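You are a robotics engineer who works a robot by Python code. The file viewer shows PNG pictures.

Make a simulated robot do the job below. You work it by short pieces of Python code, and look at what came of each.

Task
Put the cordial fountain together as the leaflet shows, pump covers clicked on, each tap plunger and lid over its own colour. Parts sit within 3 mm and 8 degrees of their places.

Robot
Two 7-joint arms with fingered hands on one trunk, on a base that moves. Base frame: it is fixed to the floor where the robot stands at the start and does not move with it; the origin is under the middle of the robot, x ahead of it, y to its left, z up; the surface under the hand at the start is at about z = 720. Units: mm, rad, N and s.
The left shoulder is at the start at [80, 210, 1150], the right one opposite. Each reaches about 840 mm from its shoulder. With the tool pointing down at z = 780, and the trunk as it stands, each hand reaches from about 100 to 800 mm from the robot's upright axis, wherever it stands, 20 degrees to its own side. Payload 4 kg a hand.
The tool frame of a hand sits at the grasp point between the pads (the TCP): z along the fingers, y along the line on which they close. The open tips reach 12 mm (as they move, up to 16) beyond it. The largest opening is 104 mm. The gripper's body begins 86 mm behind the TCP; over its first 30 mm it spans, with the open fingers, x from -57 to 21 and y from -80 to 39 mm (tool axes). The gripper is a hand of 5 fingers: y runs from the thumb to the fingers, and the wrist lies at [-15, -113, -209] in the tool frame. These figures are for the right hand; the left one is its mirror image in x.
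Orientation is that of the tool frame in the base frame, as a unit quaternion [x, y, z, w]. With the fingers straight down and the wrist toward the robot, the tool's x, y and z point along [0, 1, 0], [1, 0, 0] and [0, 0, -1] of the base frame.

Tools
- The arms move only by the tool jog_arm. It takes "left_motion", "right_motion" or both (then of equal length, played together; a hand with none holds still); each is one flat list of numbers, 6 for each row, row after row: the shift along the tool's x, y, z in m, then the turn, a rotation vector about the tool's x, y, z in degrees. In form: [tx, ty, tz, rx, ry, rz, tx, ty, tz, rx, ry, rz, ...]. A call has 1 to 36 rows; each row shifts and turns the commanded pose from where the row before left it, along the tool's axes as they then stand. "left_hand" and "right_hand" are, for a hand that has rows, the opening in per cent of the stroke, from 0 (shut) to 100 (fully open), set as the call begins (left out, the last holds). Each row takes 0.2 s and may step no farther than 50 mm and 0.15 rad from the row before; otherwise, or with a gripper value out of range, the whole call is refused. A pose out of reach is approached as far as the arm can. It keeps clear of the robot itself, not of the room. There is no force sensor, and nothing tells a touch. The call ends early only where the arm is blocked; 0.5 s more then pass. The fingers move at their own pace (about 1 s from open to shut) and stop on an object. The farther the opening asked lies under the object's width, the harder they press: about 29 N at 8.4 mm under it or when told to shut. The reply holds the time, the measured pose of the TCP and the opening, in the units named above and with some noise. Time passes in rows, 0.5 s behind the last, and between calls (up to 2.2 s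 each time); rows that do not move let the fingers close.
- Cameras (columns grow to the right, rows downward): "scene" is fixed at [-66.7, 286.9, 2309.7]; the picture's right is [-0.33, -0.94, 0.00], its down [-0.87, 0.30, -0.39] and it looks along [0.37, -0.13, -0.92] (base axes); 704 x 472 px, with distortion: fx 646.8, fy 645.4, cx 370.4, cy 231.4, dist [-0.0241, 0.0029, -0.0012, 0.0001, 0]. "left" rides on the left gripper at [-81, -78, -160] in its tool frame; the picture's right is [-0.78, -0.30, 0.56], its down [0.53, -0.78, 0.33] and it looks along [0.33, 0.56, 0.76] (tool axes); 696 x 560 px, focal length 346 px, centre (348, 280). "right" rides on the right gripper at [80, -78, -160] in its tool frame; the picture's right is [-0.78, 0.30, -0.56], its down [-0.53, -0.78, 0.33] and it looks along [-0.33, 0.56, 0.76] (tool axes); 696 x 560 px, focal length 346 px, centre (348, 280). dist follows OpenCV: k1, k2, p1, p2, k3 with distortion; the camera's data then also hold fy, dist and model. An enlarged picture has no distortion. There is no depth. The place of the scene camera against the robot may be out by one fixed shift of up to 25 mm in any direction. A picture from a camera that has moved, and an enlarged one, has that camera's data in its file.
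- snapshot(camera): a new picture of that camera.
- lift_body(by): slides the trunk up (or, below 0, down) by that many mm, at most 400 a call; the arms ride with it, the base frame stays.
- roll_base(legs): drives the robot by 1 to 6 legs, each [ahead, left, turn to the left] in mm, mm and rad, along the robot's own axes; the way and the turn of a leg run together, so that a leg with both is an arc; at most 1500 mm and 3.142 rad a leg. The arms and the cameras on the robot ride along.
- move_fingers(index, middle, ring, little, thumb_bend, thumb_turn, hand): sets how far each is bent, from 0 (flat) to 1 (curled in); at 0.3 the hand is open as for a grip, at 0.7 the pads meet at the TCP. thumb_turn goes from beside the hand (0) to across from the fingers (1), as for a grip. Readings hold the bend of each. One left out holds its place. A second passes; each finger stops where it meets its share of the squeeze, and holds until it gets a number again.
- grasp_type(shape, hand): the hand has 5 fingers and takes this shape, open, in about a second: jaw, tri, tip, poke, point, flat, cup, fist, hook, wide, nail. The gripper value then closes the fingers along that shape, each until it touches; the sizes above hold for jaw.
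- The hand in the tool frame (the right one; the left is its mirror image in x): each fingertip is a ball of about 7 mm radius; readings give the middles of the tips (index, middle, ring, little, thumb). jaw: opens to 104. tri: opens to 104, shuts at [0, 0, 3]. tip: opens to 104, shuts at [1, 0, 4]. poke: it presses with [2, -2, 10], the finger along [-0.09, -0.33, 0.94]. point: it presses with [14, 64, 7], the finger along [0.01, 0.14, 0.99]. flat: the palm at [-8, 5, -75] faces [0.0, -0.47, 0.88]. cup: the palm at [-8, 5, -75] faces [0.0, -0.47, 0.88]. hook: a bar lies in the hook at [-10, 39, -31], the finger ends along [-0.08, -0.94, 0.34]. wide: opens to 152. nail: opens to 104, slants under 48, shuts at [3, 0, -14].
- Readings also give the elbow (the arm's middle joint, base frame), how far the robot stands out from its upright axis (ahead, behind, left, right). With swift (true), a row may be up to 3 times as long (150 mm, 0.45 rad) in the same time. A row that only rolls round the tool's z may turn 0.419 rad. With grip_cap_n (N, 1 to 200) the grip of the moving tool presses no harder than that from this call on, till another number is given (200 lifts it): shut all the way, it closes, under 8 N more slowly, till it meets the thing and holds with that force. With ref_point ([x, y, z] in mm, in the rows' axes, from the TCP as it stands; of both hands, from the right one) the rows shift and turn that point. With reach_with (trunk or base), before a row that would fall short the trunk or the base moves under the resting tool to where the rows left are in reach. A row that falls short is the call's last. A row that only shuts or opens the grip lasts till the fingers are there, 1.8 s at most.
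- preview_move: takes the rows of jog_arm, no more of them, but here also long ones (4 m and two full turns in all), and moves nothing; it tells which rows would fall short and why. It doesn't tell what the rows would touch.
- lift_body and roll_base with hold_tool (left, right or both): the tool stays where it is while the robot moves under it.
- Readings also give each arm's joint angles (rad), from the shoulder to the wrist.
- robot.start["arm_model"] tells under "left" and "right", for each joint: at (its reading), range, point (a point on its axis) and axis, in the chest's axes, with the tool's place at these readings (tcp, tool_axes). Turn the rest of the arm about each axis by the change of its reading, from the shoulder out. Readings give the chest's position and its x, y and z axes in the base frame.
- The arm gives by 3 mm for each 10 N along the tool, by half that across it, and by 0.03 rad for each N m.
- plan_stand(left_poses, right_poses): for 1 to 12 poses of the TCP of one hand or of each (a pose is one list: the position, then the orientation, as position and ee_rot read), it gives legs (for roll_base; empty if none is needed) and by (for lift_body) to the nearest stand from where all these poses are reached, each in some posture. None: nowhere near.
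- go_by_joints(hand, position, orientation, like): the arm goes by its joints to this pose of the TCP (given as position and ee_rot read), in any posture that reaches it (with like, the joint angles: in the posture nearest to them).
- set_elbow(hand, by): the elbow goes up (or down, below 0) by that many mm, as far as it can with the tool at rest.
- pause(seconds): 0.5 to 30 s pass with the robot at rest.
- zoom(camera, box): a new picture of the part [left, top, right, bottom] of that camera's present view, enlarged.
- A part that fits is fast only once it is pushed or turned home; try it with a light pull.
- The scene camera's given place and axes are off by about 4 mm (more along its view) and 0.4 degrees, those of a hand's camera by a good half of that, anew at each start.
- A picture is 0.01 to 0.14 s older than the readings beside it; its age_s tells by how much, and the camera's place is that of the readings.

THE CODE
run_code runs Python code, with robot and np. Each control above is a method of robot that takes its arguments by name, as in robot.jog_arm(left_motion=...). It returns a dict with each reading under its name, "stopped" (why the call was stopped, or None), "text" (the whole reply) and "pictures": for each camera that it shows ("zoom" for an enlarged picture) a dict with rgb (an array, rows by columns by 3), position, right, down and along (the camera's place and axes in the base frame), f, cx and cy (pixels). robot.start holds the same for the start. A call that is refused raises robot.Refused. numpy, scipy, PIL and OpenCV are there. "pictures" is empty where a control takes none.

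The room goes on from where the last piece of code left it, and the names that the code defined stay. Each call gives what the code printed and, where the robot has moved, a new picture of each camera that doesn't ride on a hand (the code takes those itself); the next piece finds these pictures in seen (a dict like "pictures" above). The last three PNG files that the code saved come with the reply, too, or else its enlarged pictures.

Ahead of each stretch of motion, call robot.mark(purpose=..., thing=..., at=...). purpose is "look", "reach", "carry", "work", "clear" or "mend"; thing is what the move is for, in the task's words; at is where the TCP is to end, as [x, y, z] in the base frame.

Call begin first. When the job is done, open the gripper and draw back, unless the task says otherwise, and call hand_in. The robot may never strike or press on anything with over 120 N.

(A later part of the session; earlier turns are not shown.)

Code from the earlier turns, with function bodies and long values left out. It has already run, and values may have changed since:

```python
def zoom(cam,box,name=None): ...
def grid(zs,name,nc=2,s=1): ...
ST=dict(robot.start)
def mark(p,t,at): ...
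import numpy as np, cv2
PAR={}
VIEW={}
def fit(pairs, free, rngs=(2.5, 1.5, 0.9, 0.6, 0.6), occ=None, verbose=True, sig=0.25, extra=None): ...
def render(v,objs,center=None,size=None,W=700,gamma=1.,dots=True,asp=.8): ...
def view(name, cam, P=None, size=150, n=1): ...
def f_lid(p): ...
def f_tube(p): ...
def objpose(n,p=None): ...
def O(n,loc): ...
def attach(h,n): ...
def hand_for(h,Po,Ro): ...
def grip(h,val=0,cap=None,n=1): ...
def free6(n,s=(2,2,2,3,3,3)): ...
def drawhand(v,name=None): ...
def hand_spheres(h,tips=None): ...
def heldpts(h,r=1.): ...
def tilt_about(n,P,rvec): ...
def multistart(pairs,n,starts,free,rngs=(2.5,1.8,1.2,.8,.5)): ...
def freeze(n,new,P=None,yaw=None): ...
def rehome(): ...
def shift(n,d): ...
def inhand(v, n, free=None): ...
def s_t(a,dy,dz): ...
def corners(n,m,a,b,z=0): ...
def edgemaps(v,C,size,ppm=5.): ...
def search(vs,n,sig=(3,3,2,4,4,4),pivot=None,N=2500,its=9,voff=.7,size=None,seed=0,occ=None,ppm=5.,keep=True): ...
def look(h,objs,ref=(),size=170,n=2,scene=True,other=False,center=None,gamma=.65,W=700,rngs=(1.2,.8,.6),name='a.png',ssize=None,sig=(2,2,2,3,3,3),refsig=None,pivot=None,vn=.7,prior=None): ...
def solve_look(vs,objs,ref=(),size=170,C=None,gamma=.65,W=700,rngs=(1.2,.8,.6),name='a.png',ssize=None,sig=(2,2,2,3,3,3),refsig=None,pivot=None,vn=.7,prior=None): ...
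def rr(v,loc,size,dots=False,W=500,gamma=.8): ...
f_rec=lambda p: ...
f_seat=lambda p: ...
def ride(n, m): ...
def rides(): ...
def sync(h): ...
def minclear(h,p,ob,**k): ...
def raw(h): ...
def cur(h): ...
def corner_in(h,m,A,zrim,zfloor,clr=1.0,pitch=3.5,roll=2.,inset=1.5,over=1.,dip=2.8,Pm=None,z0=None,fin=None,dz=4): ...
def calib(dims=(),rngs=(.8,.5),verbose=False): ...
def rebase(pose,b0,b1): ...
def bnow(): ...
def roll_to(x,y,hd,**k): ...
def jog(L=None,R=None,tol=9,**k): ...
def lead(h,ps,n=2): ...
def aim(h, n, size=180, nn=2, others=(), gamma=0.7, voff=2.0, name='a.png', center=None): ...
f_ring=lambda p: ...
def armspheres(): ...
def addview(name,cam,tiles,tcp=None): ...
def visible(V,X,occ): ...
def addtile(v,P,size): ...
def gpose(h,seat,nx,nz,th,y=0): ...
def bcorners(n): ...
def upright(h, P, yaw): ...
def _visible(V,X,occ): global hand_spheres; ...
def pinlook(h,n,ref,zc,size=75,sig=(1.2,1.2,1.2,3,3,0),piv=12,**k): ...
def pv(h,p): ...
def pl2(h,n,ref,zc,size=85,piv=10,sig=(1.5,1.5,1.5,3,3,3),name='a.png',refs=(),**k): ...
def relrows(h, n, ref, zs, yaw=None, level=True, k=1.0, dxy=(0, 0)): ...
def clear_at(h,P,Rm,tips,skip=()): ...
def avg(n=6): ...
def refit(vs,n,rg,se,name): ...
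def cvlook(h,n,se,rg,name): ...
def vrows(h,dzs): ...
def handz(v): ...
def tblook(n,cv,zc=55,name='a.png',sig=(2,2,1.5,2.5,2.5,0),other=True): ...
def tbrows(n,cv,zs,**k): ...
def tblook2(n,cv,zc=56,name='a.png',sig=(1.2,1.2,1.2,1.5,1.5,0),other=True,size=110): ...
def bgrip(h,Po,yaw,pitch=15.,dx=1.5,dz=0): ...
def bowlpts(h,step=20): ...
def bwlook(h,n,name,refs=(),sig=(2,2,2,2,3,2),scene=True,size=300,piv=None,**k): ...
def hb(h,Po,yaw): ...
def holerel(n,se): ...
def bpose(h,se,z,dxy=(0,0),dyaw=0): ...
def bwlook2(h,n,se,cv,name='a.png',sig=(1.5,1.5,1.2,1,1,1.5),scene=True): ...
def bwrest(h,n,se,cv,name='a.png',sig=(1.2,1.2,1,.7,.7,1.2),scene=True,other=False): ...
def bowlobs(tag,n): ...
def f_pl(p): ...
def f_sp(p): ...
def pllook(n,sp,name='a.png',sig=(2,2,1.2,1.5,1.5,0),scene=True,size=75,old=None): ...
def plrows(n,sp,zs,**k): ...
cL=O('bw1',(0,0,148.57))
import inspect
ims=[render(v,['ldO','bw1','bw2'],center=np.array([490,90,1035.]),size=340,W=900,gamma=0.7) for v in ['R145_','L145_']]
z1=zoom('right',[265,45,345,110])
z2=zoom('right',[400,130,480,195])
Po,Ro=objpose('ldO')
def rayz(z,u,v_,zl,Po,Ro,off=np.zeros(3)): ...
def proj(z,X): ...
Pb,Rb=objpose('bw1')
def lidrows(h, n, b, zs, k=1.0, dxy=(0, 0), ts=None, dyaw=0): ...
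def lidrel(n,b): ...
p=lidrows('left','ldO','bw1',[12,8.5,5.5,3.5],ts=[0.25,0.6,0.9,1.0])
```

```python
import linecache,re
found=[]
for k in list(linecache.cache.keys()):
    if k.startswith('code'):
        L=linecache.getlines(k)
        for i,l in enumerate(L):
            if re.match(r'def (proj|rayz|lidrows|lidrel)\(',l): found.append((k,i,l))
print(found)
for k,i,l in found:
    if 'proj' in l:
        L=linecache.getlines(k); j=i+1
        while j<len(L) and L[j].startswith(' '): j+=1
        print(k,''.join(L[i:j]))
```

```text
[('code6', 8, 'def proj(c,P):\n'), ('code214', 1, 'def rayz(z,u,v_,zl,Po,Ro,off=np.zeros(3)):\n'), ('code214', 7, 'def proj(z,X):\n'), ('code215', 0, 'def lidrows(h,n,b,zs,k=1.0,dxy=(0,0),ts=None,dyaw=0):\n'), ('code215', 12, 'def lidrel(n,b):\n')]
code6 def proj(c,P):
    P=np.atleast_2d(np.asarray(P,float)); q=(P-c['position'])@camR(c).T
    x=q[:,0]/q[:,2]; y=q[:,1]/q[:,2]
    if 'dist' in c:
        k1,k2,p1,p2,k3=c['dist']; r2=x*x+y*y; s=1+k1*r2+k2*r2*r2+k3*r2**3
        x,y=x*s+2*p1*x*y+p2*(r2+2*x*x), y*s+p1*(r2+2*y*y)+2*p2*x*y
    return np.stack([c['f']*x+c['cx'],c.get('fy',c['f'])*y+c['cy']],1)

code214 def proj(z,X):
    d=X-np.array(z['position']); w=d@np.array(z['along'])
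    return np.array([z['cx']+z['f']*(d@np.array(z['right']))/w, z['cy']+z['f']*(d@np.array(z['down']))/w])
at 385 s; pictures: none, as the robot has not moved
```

```python
L=linecache.getlines('code6'); exec(''.join(L[8:15]),globals())
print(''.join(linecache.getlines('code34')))
r=look('left',['ldO'],['bw1','bw2'],size=340,n=2,scene=True,other=True,center=np.array([490,90,1035.]),ssize=330,sig=(1.5,1.5,1,1,1,2),name='l1.png')
lidrel('ldO','bw1')
```

```text
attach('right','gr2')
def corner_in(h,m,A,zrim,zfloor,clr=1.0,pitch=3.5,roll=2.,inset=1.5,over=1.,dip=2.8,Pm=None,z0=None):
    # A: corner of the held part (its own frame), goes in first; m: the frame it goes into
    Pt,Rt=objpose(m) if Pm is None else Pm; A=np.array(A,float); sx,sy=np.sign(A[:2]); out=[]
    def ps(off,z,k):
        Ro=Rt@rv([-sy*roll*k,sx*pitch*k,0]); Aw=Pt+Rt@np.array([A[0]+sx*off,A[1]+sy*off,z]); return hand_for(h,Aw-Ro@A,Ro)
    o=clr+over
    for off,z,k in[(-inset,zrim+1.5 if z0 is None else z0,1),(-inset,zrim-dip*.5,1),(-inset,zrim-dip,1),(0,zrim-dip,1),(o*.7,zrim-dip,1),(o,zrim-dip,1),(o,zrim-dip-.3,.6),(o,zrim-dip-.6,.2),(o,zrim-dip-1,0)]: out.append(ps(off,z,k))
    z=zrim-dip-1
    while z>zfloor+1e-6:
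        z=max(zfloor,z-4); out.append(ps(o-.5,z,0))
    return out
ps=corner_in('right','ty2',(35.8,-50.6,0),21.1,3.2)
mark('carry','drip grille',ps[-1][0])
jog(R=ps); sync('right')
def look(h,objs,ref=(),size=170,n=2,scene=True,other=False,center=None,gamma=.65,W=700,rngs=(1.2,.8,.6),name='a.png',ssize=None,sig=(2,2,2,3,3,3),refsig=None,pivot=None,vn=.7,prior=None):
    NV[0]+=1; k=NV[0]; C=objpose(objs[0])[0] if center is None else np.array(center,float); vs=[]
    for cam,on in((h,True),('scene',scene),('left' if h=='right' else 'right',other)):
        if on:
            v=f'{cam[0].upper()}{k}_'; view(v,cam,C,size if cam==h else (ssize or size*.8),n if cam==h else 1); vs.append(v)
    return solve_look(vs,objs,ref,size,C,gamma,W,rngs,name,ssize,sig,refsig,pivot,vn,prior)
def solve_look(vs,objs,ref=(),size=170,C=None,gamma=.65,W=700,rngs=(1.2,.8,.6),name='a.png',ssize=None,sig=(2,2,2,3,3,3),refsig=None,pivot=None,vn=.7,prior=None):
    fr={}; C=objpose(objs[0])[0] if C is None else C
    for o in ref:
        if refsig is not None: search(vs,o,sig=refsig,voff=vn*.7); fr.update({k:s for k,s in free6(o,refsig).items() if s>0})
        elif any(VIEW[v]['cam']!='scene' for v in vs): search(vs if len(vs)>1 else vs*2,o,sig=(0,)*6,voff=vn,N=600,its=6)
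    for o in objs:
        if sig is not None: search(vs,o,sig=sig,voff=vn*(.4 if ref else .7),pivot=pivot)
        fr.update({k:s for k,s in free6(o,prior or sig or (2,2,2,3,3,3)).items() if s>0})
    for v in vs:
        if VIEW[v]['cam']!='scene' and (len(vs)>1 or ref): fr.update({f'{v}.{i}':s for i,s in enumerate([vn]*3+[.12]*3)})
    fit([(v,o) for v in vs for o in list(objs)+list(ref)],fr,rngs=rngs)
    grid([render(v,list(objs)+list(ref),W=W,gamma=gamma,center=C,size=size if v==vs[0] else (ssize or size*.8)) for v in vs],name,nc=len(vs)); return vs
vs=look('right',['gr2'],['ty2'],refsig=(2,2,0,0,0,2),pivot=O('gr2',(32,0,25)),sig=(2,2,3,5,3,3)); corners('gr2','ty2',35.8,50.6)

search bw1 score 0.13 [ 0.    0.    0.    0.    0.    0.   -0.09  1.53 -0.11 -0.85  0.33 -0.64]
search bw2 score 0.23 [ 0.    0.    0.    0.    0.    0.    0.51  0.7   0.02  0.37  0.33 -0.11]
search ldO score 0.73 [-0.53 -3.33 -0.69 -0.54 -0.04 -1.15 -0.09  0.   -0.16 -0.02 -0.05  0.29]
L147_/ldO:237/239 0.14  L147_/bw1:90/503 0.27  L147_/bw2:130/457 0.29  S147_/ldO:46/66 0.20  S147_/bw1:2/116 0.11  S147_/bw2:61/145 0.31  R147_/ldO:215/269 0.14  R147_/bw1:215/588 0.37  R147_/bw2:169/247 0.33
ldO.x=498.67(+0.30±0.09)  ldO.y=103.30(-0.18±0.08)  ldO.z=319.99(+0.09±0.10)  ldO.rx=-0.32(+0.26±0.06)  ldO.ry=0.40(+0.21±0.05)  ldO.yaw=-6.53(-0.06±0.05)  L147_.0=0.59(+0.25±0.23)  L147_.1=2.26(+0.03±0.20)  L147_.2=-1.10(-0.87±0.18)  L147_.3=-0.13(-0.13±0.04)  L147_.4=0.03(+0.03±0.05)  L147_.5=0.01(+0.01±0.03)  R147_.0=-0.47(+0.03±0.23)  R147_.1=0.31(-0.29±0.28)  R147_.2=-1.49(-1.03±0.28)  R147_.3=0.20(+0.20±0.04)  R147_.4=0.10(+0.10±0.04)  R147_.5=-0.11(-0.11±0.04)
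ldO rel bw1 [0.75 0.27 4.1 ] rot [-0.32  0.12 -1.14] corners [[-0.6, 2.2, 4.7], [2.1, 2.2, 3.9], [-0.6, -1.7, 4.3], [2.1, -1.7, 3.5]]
at 385 s; pictures: none, as the robot has not moved
```

```python
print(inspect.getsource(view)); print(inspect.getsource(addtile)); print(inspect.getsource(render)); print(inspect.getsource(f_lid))
def cornerviews(b,lid,vs,name='cv.png',size=50,W=460,add=True):
    ims=[]
    for v,cs in vs:
        for sx,sy in cs:
            Pc=O(b,[sx*100,sy*70,150])
            try:
                if add: addtile(v,Pc,size)
                ims.append(render(v,[lid,b],center=Pc,size=size,W=W,gamma=0.6))
            except Exception as e: print(v,sx,sy,e)
    return ims
ims=cornerviews('bw1','ldO',[('R147_',[(-1,-1),(1,-1)]),('L147_',[(-1,-1),(-1,1),(1,1)])])
grid(ims,'cv.png',nc=3)
```

```text
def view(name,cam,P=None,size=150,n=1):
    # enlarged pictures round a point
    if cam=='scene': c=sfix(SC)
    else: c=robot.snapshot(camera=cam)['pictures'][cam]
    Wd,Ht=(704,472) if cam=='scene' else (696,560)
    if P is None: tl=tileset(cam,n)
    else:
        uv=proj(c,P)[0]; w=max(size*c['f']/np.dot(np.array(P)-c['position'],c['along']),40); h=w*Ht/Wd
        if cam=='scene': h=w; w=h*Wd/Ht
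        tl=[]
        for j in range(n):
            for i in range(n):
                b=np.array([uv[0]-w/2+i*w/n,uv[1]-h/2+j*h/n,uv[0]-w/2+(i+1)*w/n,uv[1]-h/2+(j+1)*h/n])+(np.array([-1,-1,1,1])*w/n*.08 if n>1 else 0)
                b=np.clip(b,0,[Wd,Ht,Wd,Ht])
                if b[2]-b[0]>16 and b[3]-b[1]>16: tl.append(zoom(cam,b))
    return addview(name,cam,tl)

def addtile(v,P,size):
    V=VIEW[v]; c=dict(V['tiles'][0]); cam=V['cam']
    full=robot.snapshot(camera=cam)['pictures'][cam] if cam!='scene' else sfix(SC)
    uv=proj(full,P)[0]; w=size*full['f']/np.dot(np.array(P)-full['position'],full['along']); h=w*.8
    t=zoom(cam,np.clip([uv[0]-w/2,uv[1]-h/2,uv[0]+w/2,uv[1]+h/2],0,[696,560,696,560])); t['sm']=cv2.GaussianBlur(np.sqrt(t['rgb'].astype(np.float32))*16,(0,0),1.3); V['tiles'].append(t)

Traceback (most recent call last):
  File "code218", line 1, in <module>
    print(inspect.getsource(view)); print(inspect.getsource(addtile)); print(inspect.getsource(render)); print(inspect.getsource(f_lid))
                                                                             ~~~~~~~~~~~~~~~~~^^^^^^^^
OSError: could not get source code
at 385 s; pictures: none, as the robot has not moved
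```

```python
def cornerviews(b,lid,vs,size=50,W=460,add=True):
    ims=[]
    for v,cs in vs:
        for sx,sy in cs:
            Pc=O(b,[sx*100,sy*70,150])
            try:
                if add: addtile(v,Pc,size)
                ims.append(render(v,[lid,b],center=Pc,size=size,W=W,gamma=0.6))
            except Exception as e: print(v,sx,sy,e)
    return ims
ims=cornerviews('bw1','ldO',[('R147_',[(-1,-1),(1,-1)]),('L147_',[(-1,-1),(-1,1),(1,1)])])
grid(ims,'cv.png',nc=3)
```

```text
at 385 s; pictures: cv.png
```

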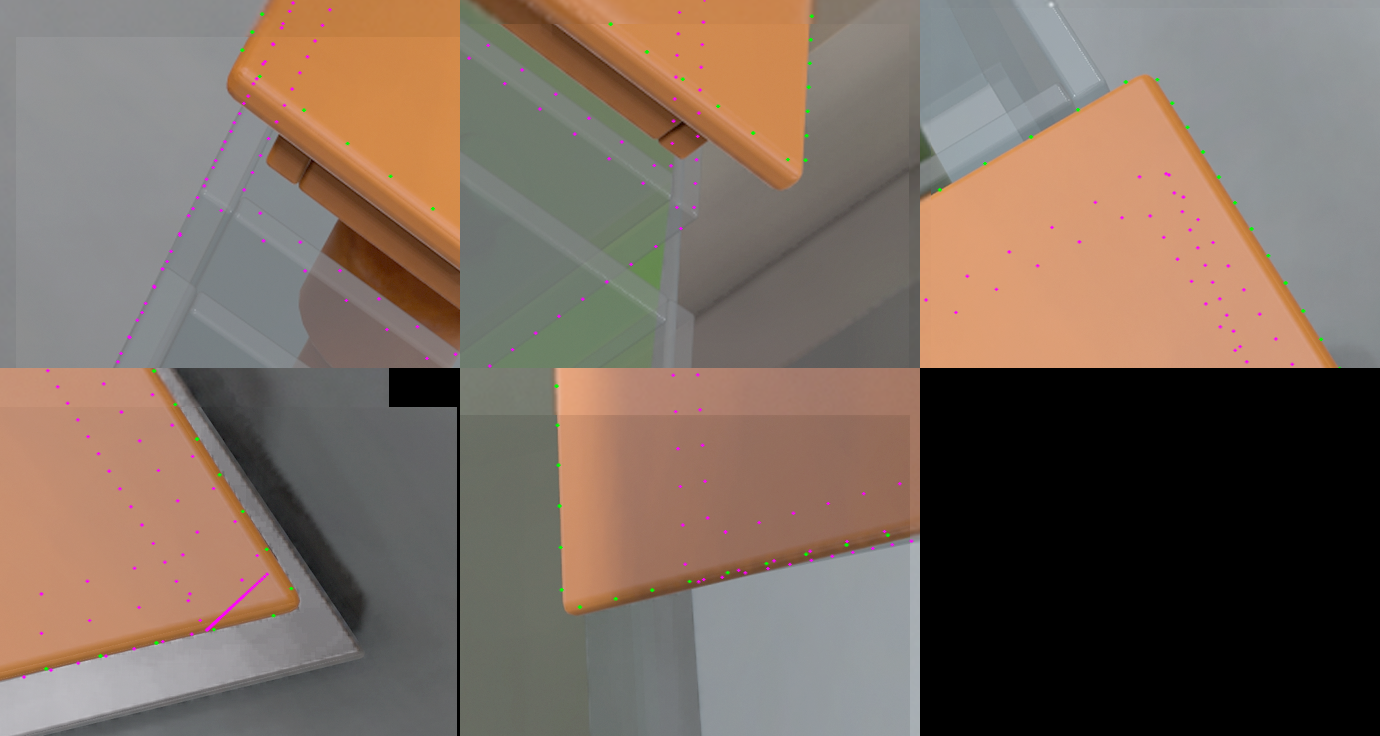

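```python
attach('left','ldO')
p=lidrows('left','ldO','bw1',[3.2,2.2,1.5],ts=[0.4,0.85,1.0])
jog(L=p)
sync('left'); print(np.round(ST['left_fingertips'],1))
def lidlook(n,b,refs,C,h='left',scene=True,sig=(1.5,1.5,1,1,1,1.5),name='cv.png',cs=None,vn=1.0):
    vs=look(h,[n],refs,size=340,n=2,scene=scene,other=True,center=C,ssize=330,sig=sig,name='/tmp/l1.png',vn=vn)
    l,e=lidrel(n,b)
    Rv=[v for v in vs if v[0]=='R'][0]; Lv=[v for v in vs if v[0]=='L'][0]
    ims=cornerviews(b,n,cs(Lv,Rv) if cs else [(Rv,[(-1,-1),(1,-1)]),(Lv,[(-1,-1)])])
    grid(ims,name,nc=3); return vs
vs=lidlook('ldO','bw1',['bw1','bw2'],np.array([490,90,1035.]))
```

```text
left at [ 499.2  102.5 1062.1] err [-1.05 -0.8   0.19] rot err [-0.02  0.   -0.1 ] open 11.9
[[-10.1  12.1   4.7]
 [  8.   10.9   4. ]
 [ 24.9  -4.1 -65. ]
 [ 37.2  -4.3 -71.4]
 [ -2.5 -18.1   3.2]]
search bw1 score 0.17 [ 0.    0.    0.    0.    0.    0.   -0.14  2.46  0.09 -0.86  0.76 -0.8 ]
search bw2 score 0.28 [ 0.    0.    0.    0.    0.    0.    0.65  1.25 -1.49  0.31  0.27  0.04]
search ldO score 0.74 [ 0.66  0.33 -0.63 -0.11 -0.03 -0.11 -0.17  0.02  0.19  0.33  0.06  0.11]
L148_/ldO:220/238 0.16  L148_/bw1:80/494 0.28  L148_/bw2:217/445 0.23  S148_/ldO:54/60 0.26  S148_/bw1:1/103 0.57  S148_/bw2:63/145 0.30  R148_/ldO:219/271 0.18  R148_/bw1:203/589 0.33  R148_/bw2:194/252 0.38
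ldO.x=497.63(+0.12±0.09)  ldO.y=102.47(-0.15±0.07)  ldO.z=316.74(-0.21±0.10)  ldO.rx=-0.11(+0.02±0.07)  ldO.ry=0.60(+0.38±0.05)  ldO.yaw=-5.53(+0.01±0.04)  L148_.0=0.41(+0.08±0.22)  L148_.1=3.46(-0.28±0.16)  L148_.2=-1.46(-0.24±0.14)  L148_.3=0.03(+0.03±0.03)  L148_.4=-0.01(-0.01±0.05)  L148_.5=-0.01(-0.01±0.03)  R148_.0=0.21(+0.42±0.24)  R148_.1=1.38(+0.29±0.30)  R148_.2=-1.02(-0.38±0.30)  R148_.3=0.07(+0.07±0.05)  R148_.4=0.21(+0.21±0.04)  R148_.5=-0.08(-0.08±0.04)
ldO rel bw1 [-0.2  -0.64  0.85] rot [-0.13  0.34 -0.14] corners [[-0.4, -0.4, 1.6], [-0.0, -0.4, 1.3], [-0.4, -0.9, 0.4], [-0.0, -0.9, 0.1]]
at 386 s; pictures: scene, cv.png
```

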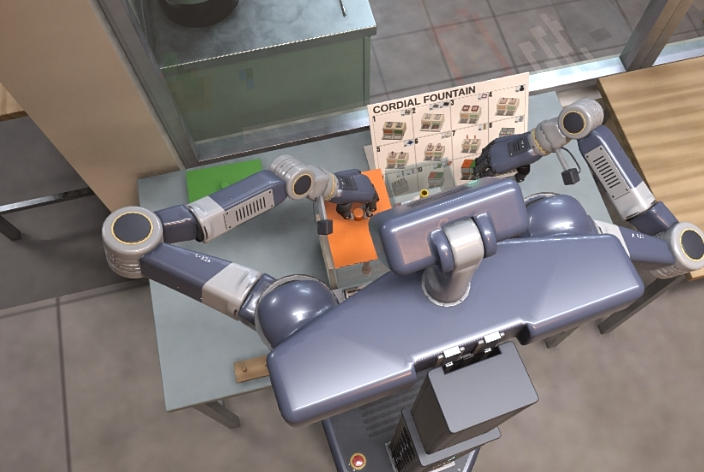

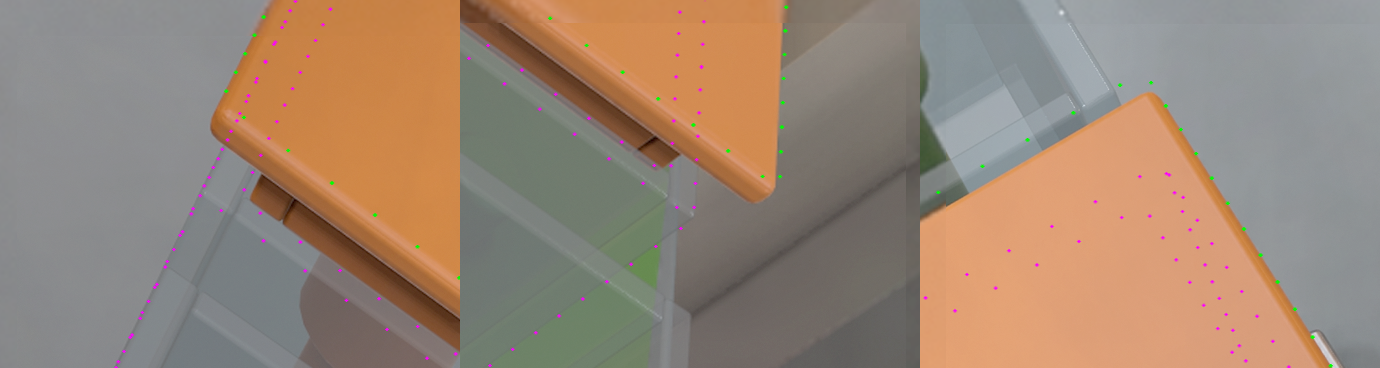

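```python
sync('left'); print(objpose('ldO')[0])
v1=look('left',['ldO'],size=300,n=3,scene=False,sig=(1,1,1,.5,.5,1),name='l0.png',W=900,rngs=(0.8,0.6,0.5))
lidrel('ldO','bw1')
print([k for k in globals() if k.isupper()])
```

```text
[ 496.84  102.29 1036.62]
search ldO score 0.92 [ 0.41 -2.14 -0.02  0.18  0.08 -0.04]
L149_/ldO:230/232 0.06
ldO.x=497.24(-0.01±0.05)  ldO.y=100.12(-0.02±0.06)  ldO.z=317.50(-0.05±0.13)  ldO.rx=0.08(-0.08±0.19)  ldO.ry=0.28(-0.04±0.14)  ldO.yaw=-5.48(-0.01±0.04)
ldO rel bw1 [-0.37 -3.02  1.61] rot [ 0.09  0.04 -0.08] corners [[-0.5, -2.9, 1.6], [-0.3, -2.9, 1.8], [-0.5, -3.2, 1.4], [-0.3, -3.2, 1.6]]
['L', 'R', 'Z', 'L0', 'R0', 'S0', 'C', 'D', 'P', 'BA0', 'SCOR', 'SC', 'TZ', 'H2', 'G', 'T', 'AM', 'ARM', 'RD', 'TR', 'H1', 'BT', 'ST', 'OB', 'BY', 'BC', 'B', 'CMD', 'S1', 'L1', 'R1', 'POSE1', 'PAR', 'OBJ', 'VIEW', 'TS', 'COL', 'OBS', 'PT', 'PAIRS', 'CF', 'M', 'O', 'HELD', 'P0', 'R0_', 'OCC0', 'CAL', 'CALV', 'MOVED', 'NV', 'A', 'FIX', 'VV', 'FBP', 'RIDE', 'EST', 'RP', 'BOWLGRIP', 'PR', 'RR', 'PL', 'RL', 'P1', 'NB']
at 386 s; pictures: l0.png
```

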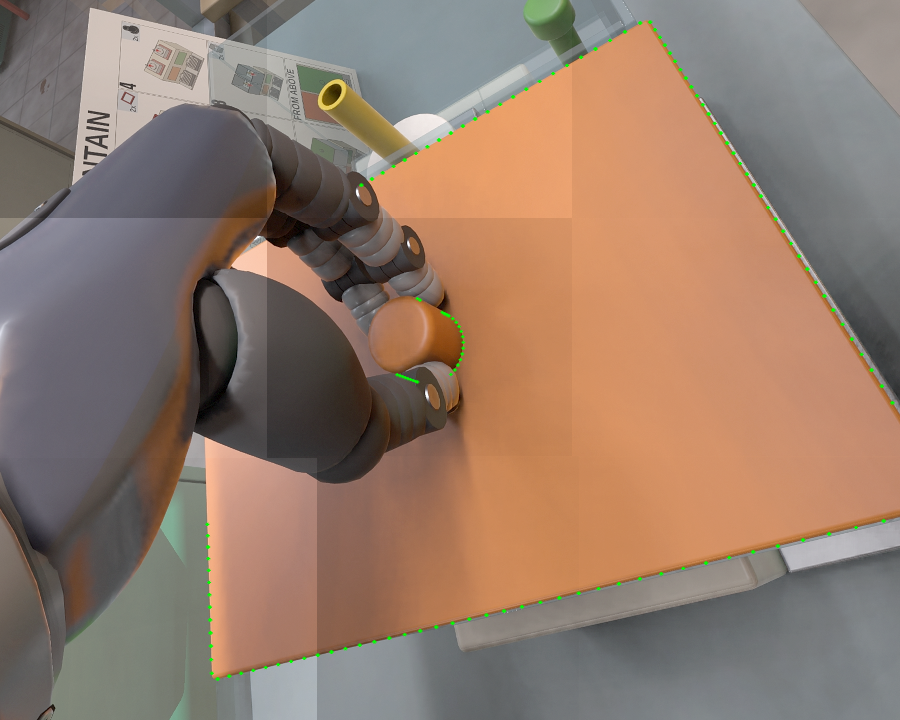

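```python
def camfit(v,refs,s=1.5,sr=0.12,rngs=(1.2,.8,.6,.5)):
    fr={f'{v}.{i}':x for i,x in enumerate([s]*3+[sr]*3)}
    fit([(v,o) for o in refs],fr,rngs=rngs)
view('La','left',np.array([480,-30,1000.]),420,3)
for i,x in enumerate([0.4,2.4,-1.0]): PAR[f'La.{i}']=x
camfit('La',['plG','tb2','bw2'])
grid([render('La',['plG','tb2','bw2','fb','cv2'],center=np.array([480,-40,1000.]),size=330,W=1100,gamma=0.7)],'l0.png',nc=1)
view('Ra','right',np.array([470,20,950.]),520,3)
camfit('Ra',['plG','tb2','bw2','bw1','cv2','plO','tb1','gr1','gr2'])
grid([render('Ra',['plG','tb2','bw2','bw1','cv2','plO','tb1','gr1','gr2'],center=np.array([470,20,950.]),size=480,W=1100,gamma=0.7)],'r0.png',nc=1)
```

```text
La/plG:94/252 0.22  La/tb2:1/47 0.41  La/bw2:141/498 0.22
La.0=0.50(+0.10±0.43)  La.1=1.70(-0.70±0.33)  La.2=-0.33(+0.67±0.49)  La.3=0.09(+0.09±0.07)  La.4=-0.08(-0.08±0.07)  La.5=-0.17(-0.17±0.06)
Ra/plG:204/251 0.21  Ra/tb2:33/138 0.21  Ra/bw2:290/523 0.25  Ra/bw1:104/590 0.31  Ra/cv2:53/86 0.27  Ra/plO:23/269 0.29  Ra/tb1:99/138 0.21  Ra/gr1:307/428 0.22  Ra/gr2:81/449 0.28
Ra.0=-1.86(-1.72±0.09)  Ra.1=1.73(+0.92±0.15)  Ra.2=1.10(+0.99±0.15)  Ra.3=-0.12(-0.23±0.02)  Ra.4=-0.23(-0.22±0.02)  Ra.5=-0.09(-0.12±0.02)
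at 386 s; pictures: l0.png, r0.png
```

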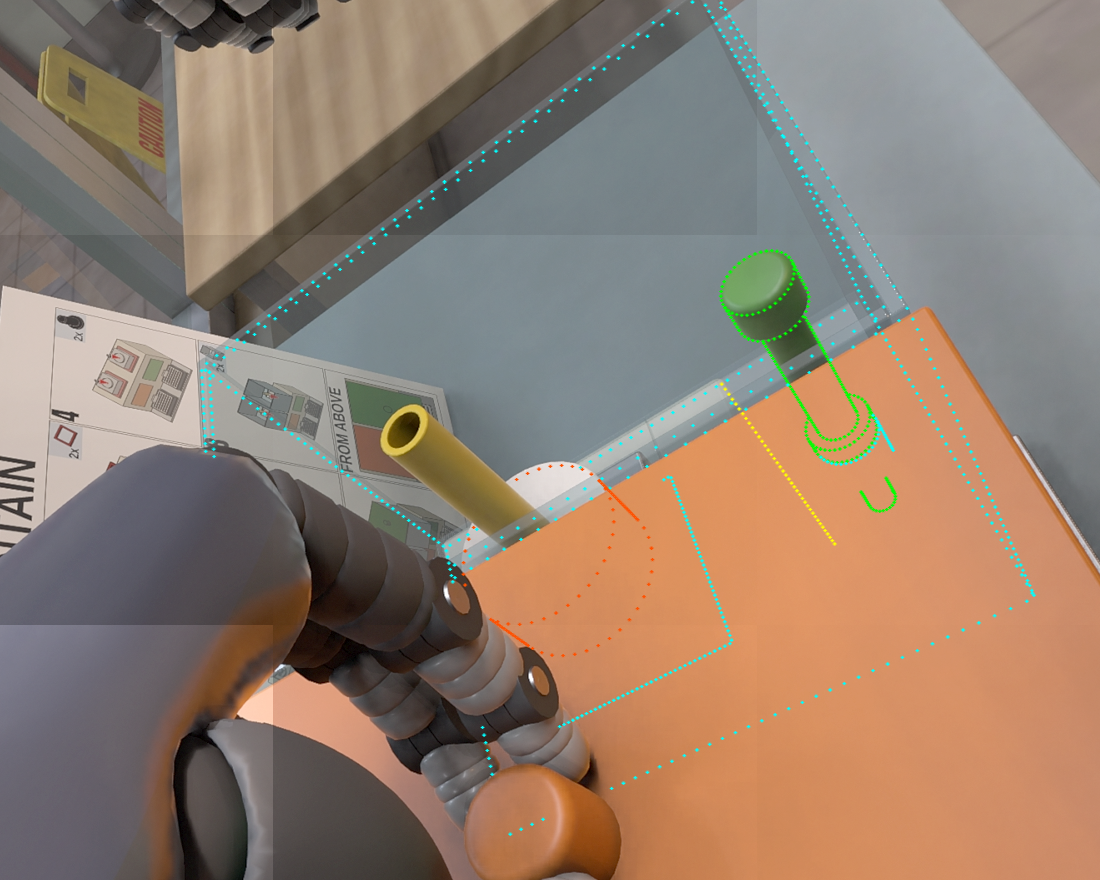

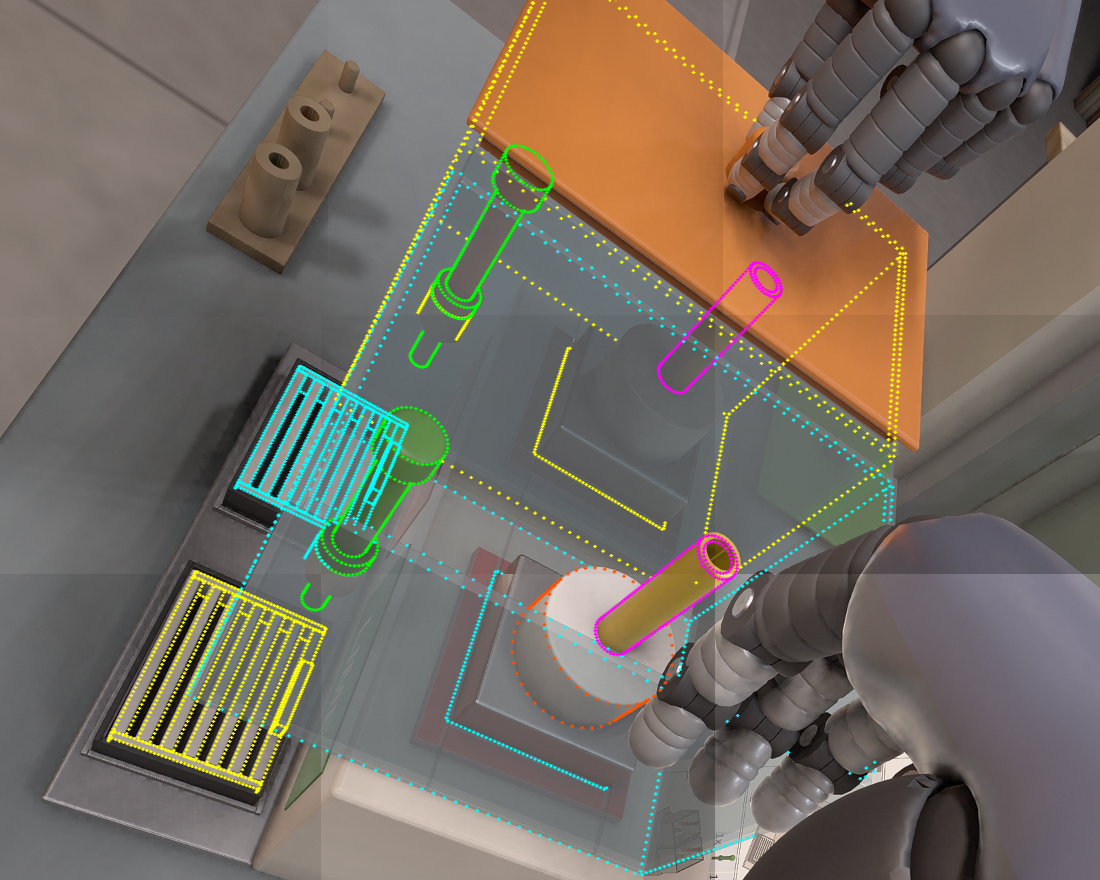

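```python
from scipy.spatial.transform import Rotation as Rot
def lidpath(h,n,b,steps):
    # steps: (dx,dy,dz,rx,ry,rz) from the lid's present pose, in the bowl's axes
    Pb,Rb=objpose(b); Po,Ro=objpose(n); out=[]
    for s_ in steps:
        dR=Rb@Rot.from_rotvec(np.radians(s_[3:6])).as_matrix()@Rb.T
        out.append(hand_for(h,Po+Rb@np.array(s_[:3],float),dR@Ro))
    return out
attach('left','ldO')
p=lidpath('left','ldO','bw1',[(0,0,-0.7,-0.6,0,0.05),(0.1,0.1,-1.6,-1.2,0,0.1),(0.1,1.0,-1.7,-1.2,0,0.1),(0.1,1.7,-1.8,-1.2,0,0.1),(0.1,1.7,-3.0,-0.6,0,0.1),(0.1,1.3,-4.4,0,0,0.1),(0.1,1.1,-5.2,0,0,0.1)])
mark('carry','orange lid',p[-1][0])
jog(L=p)
sync('left'); print(np.round(ST['left_fingertips'],1))
v1=look('left',['ldO'],size=300,n=2,scene=False,sig=(1.5,1.5,1.5,1.5,1.5,1),name='/tmp/l0.png',W=900,rngs=(0.8,0.6,0.5))
lidrel('ldO','bw1')
z1=zoom('right',[250,55,330,120]); z2=zoom('right',[385,145,465,210])
grid([z1,z2],'z.png',nc=2)
```

```text
left at [ 499.2  102.7 1056.6] err [-0.18 -0.89 -0.3 ] rot err [-0.  -0.  -0.1] open 12.9
[[-10.1  12.1   4.7]
 [  8.   12.4   4.7]
 [ 24.9  -4.1 -65. ]
 [ 37.2  -4.3 -71.4]
 [ -1.  -17.7   3.9]]
search ldO score 0.90 [ 0.5   1.99 -0.8   0.47  0.16 -0.82]
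L150_/ldO:227/232 0.08
ldO.x=497.76(+0.02±0.05)  ldO.y=102.29(-0.01±0.06)  ldO.z=311.18(-0.03±0.15)  ldO.rx=0.52(-0.03±0.22)  ldO.ry=0.42(-0.02±0.16)  ldO.yaw=-6.21(+0.01±0.04)
ldO rel bw1 [-0.03 -0.8  -4.71] rot [ 0.51  0.23 -0.81] corners [[-1.0, 0.6, -4.9], [0.9, 0.6, -3.7], [-1.0, -2.2, -5.7], [0.9, -2.2, -4.5]]
at 387 s; pictures: scene, l0.png, z.png
```

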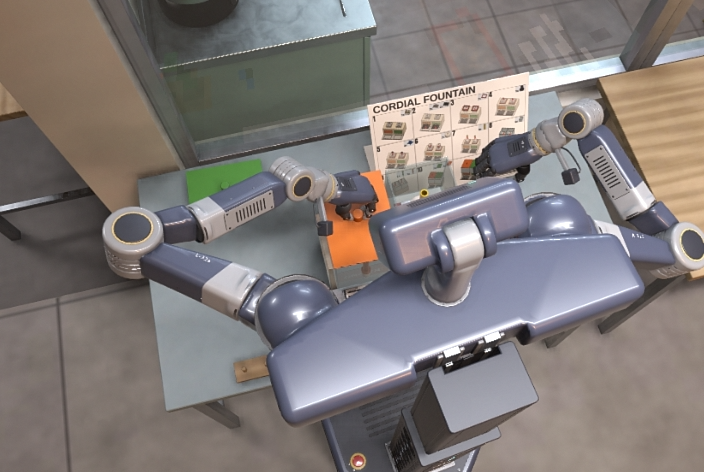

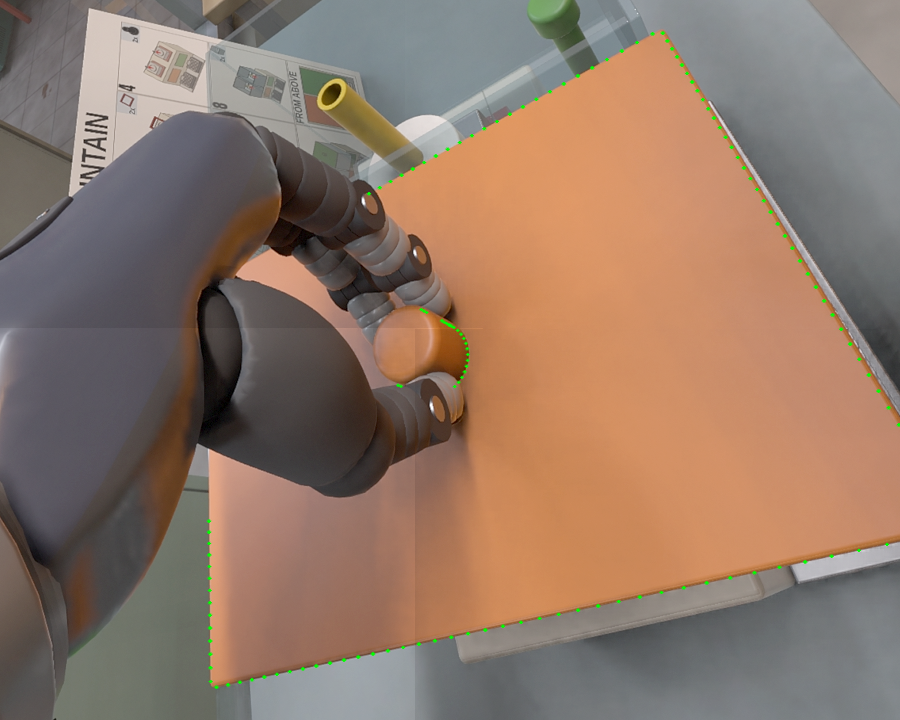

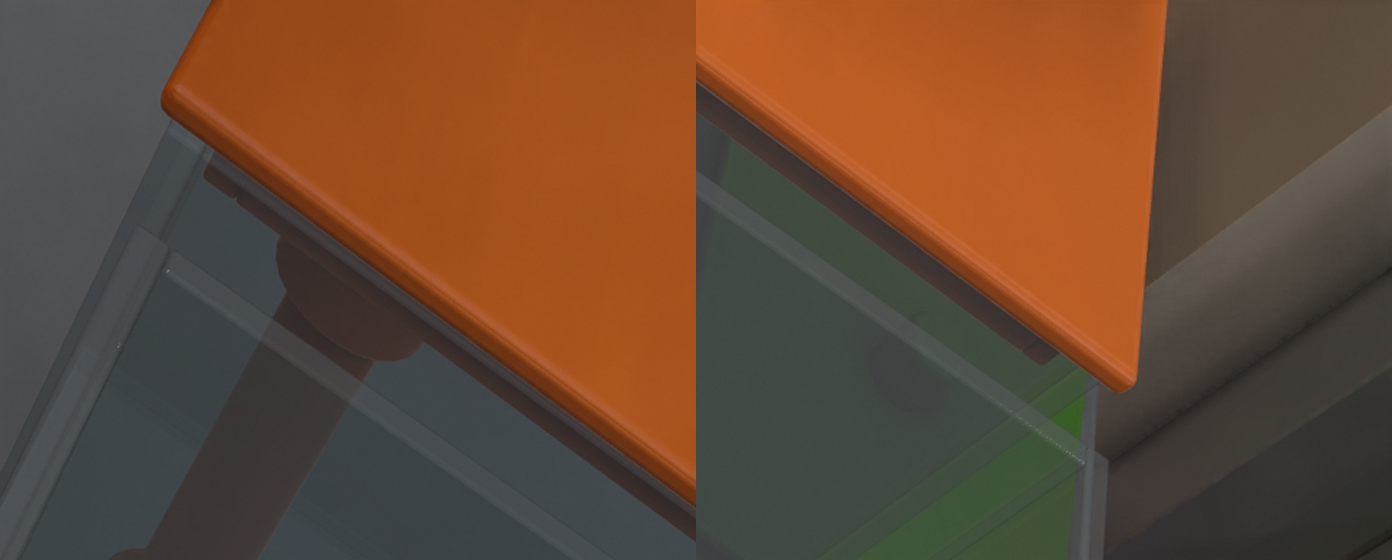

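```python
old1=objpose('bw1'); oldpar={k:v for k,v in PAR.items() if k.startswith('bw1.')}
view('Rb','right',np.array([490,20,980.]),460,3)
for i in range(6): PAR[f'Rb.{i}']=0
search(['Rb','Rb'],'bw2',sig=(0,)*6,voff=1.0,N=800,its=6)
camfit('Rb',['plG','tb1','bw2','cv2','gr1','gr2'])
search(['Rb'],'bw1',sig=(1,1,.3,.4,.4,.8),voff=0.01)
fit([('Rb','bw1')],free6('bw1',(1,1,.3,.4,.4,.8)),rngs=(.8,.6,.5))
print(oldpar); print(O('bw1',[0,0,148.6]))
grid([render('Rb',['bw1','bw2'],center=np.array([490,40,990.]),size=360,W=1100,gamma=0.6)],'r0.png',nc=1)
```

```text
search bw2 score 0.47 [ 0.    0.    0.    0.    0.    0.   -0.4   1.98 -0.71 -0.52  1.28 -0.77]
Rb/plG:104/251 0.28  Rb/tb1:49/138 0.26  Rb/bw2:425/521 0.20  Rb/cv2:30/86 0.25  Rb/gr1:98/426 0.23  Rb/gr2:111/449 0.23
Rb.0=0.12(+1.04±0.12)  Rb.1=3.07(-0.19±0.16)  Rb.2=0.01(+1.49±0.13)  Rb.3=-0.12(-0.12±0.02)  Rb.4=0.32(+0.32±0.02)  Rb.5=-0.24(-0.24±0.02)
search bw1 score 0.44 [ 0.15  0.82  0.14 -0.16 -0.13 -0.73]
Rb/bw1:227/565 0.20
bw1.x=497.40(+0.01±0.08)  bw1.y=104.45(+0.57±0.28)  bw1.z=167.67(+0.24±0.22)  bw1.rx=0.01(+0.18±0.09)  bw1.ry=0.09(-0.02±0.05)  bw1.yaw=-6.09(+0.04±0.06)
{'bw1.x': 497.24680584318696, 'bw1.y': 103.05382572377368, 'bw1.z': 167.29161676887838, 'bw1.yaw': -5.392970558835711, 'bw1.rx': np.float64(-0.015041342265165934), 'bw1.ry': np.float64(0.24610173090774703)}
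[ 497.64  104.43 1035.31]
at 387 s; pictures: r0.png
```

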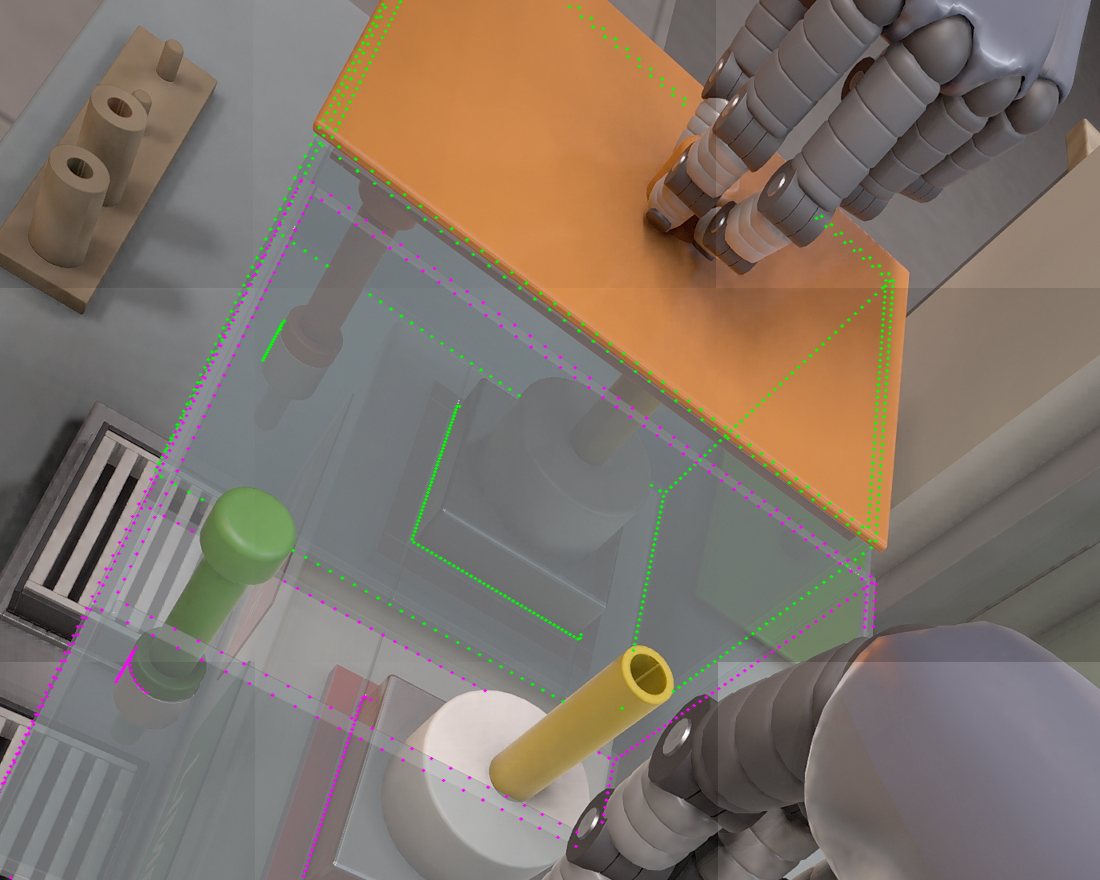

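```python
for k,v in oldpar.items(): PAR[k]=v
def samecam(vnew,vold):
    d=VIEW[vold]['pos']-VIEW[vnew]['pos']
    for i in range(3): PAR[f'{vnew}.{i}']=PAR.get(f'{vold}.{i}',0)+d[i]
    for i in range(3,6): PAR[f'{vnew}.{i}']=PAR.get(f'{vold}.{i}',0)
    print(d, np.degrees(Rot.from_matrix(VIEW[vold]['R']@VIEW[vnew]['R'].T).as_rotvec()))
samecam('Rb','R148_')
ims=[]
pts=[O('bw1',[-100,-78,146]),O('bw1',[100,-78,146]),O('bw1',[-85,0,20])]
for Pc in pts: addtile('Rb',Pc,60)
for v in ['R148_','Rb']:
    for Pc in pts: ims.append(render(v,['bw1','bw2'],center=Pc,size=45,W=460,gamma=0.6))
grid(ims,'cv.png',nc=3)
```

```text
[-0.1  0.   0.1] [-0.   -0.01  0.01]
at 387 s; pictures: cv.png
```

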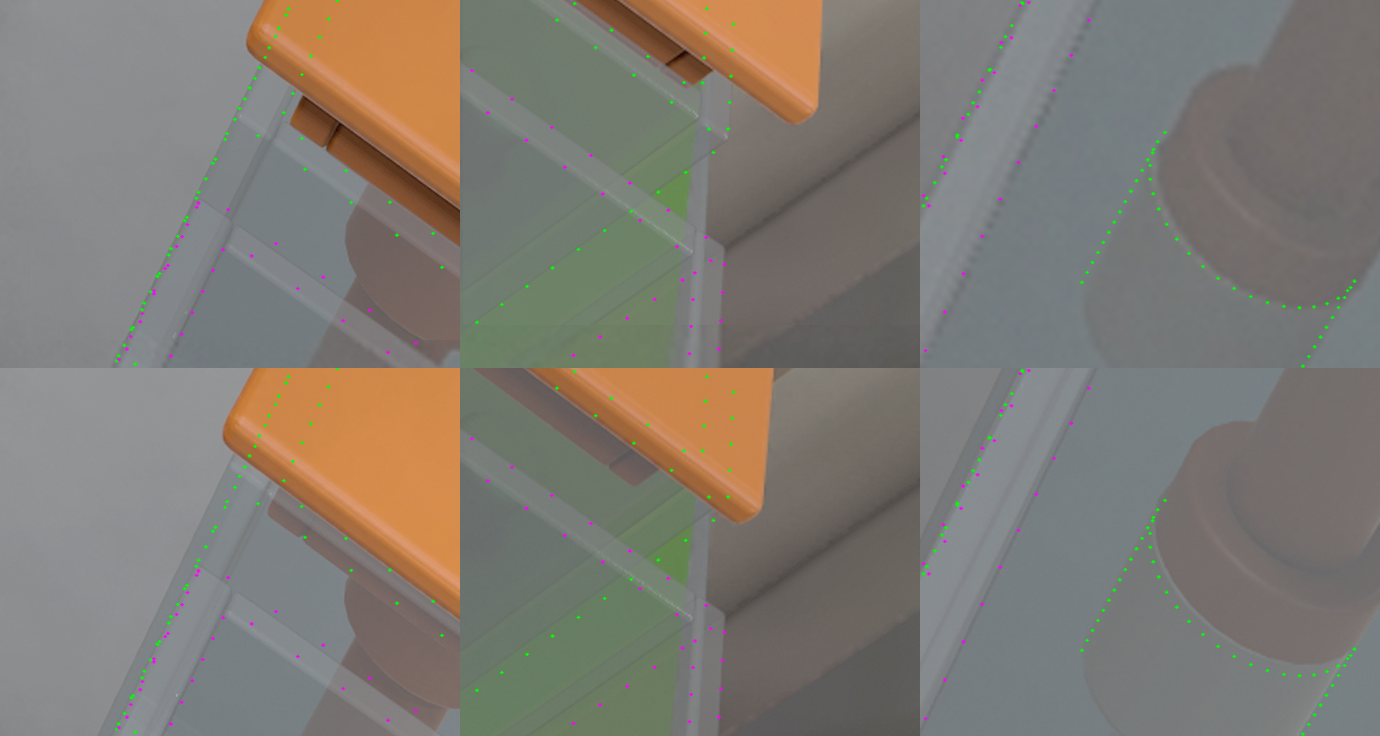

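```python
holerel('bw1','seL')
view('Rc','right',np.array([490,60,960.]),330,3)
samecam('Rc','R148_')
for k,v in oldpar.items(): PAR[k]=v
fit([('R148_','bw1')],free6('bw1',(1,1,.2,.3,.3,.8)),rngs=(.8,.6,.5))
refp={k:PAR[k] for k in oldpar}
search(['Rc'],'bw1',sig=(1.5,1.5,.2,.6,.6,1),voff=0.01)
fit([('Rc','bw1')],free6('bw1',(1.5,1.5,.2,.6,.6,1)),rngs=(.8,.6,.5))
print({k:round(PAR[k]-refp[k],2) for k in oldpar})
grid([render('Rc',['bw1'],center=np.array([490,60,960.]),size=330,W=1100,gamma=0.6)],'r0.png',nc=1)
holerel('bw1','seL')
```

```text
bw1 hole in seat frame [ -0.09  -0.18 -26.83] (z over seat top) rot xyz [-0.04  0.24 -0.09]
[-0.1  0.   0.1] [-0.   -0.01  0.01]
R148_/bw1:204/573 0.19
bw1.x=497.60(+0.35±0.08)  bw1.y=103.17(+0.12±0.31)  bw1.z=167.24(-0.05±0.17)  bw1.rx=-0.12(-0.10±0.08)  bw1.ry=0.18(-0.07±0.05)  bw1.yaw=-5.60(-0.21±0.06)
search bw1 score 0.37 [-0.39  0.85  0.15  0.12 -0.06 -0.56]
Rc/bw1:171/478 0.14
bw1.x=497.16(-0.05±0.09)  bw1.y=104.06(+0.04±0.31)  bw1.z=167.39(-0.00±0.18)  bw1.rx=0.02(+0.02±0.10)  bw1.ry=0.15(+0.03±0.05)  bw1.yaw=-6.18(-0.02±0.06)
{'bw1.x': -0.44, 'bw1.y': 0.89, 'bw1.z': 0.15, 'bw1.yaw': -0.58, 'bw1.rx': 0.14, 'bw1.ry': -0.03}
bw1 hole in seat frame [ -0.27   0.36 -26.68] (z over seat top) rot xyz [ 0.01  0.15 -0.88]
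at 387 s; pictures: r0.png
```

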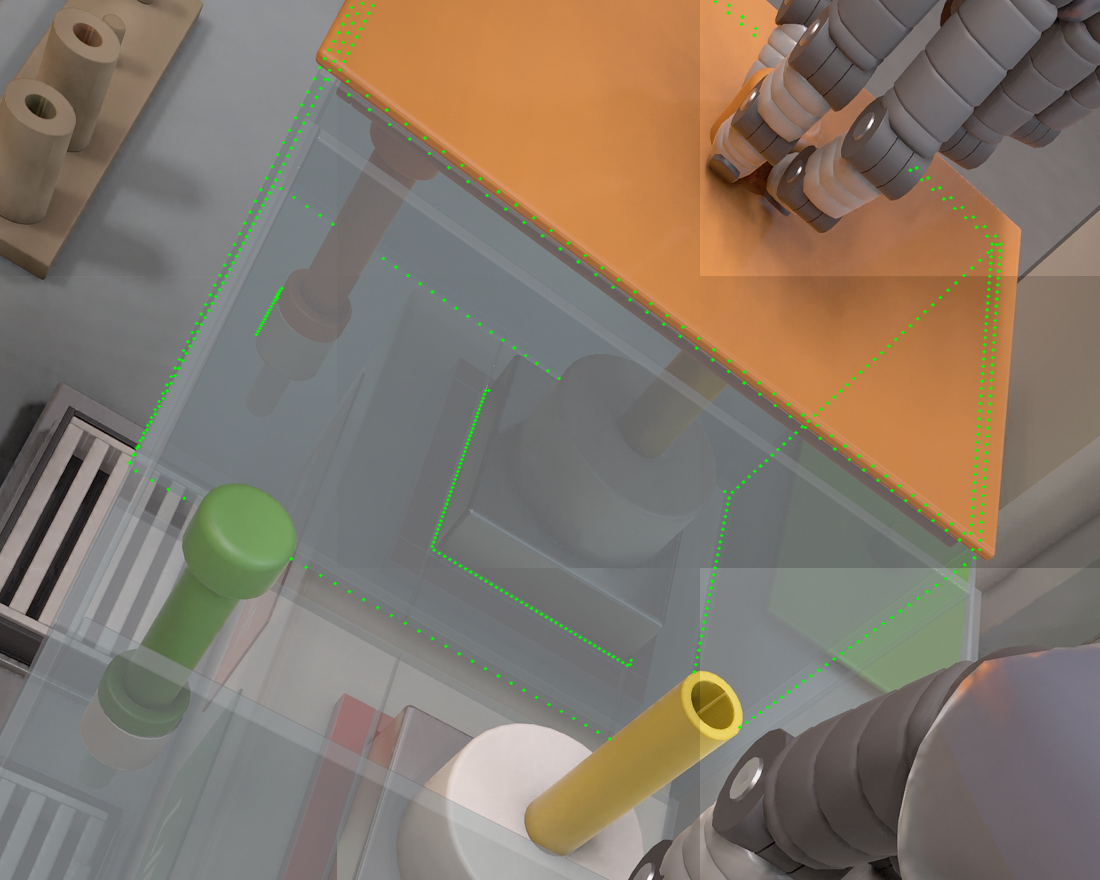

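```python
attach('left','ldO')
p=lidpath('left','ldO','bw1',[(0.1,-0.7,-0.3,-0.2,0,0.4),(0.2,-1.5,-0.7,-0.4,0,0.8),(0.2,-1.8,-1.4,-0.4,0,0.9)])
mark('carry','orange lid',p[-1][0])
jog(L=p)
sync('left'); print(np.round(ST['left_fingertips'],1))
v1=look('left',['ldO'],size=300,n=2,scene=False,sig=(1.5,1.5,1.5,1.5,1.5,1),name='/tmp/l0.png',W=900,rngs=(0.8,0.6,0.5))
view('Rd','right',np.array([490,60,960.]),330,3)
samecam('Rd','R148_')
search(['Rd'],'bw1',sig=(1,1,.2,.4,.4,.7),voff=0.01)
fit([('Rd','bw1')],free6('bw1',(1.5,1.5,.2,.6,.6,1)),rngs=(.8,.6,.5))
holerel('bw1','seL'); lidrel('ldO','bw1')
for Pc in pts: addtile('Rd',Pc,60)
ims=[]
for v in ['R148_','Rd']:
    for Pc in pts: ims.append(render(v,['bw1','bw2'],center=Pc,size=45,W=460,gamma=0.6,dots=(v=='Rd')))
grid(ims,'cv.png',nc=3)
```

```text
left at [ 499.9  101.8 1056.2] err [0.69 0.71 1.01] rot err [ 0.4  -0.04 -0.9 ] open 12.9
[[ -9.   11.8   4.8]
 [  8.   12.4   4.7]
 [ 24.9  -4.1 -65. ]
 [ 37.2  -4.3 -71.4]
 [ -1.  -17.7   3.9]]
search ldO score 0.93 [ 0.9   0.09 -0.45 -0.25 -0.19 -0.73]
L151_/ldO:223/231 0.05
ldO.x=499.39(+0.02±0.05)  ldO.y=101.31(+0.02±0.06)  ldO.z=310.34(+0.01±0.15)  ldO.rx=0.04(+0.16±0.22)  ldO.ry=0.33(+0.10±0.16)  ldO.yaw=-6.03(+0.01±0.04)
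[-0.1 -0.2  0. ] [-0.01 -0.01  0.01]
search bw1 score 0.40 [ 0.09 -0.28  0.03  0.18 -0.02  0.01]
Rd/bw1:184/475 0.15
bw1.x=497.28(+0.03±0.09)  bw1.y=103.81(+0.02±0.35)  bw1.z=167.38(-0.04±0.19)  bw1.rx=0.21(+0.01±0.11)  bw1.ry=0.14(+0.01±0.05)  bw1.yaw=-6.20(-0.03±0.06)
bw1 hole in seat frame [ -0.13   0.11 -26.69] (z over seat top) rot xyz [ 0.19  0.16 -0.9 ]
ldO rel bw1 [ 1.96 -1.79 -5.63] rot [-0.18  0.17  0.17] corners [[2.2, -2.1, -5.1], [1.8, -2.1, -5.6], [2.2, -1.5, -5.7], [1.8, -1.5, -6.1]]
at 388 s; pictures: scene, l0.png, cv.png
```

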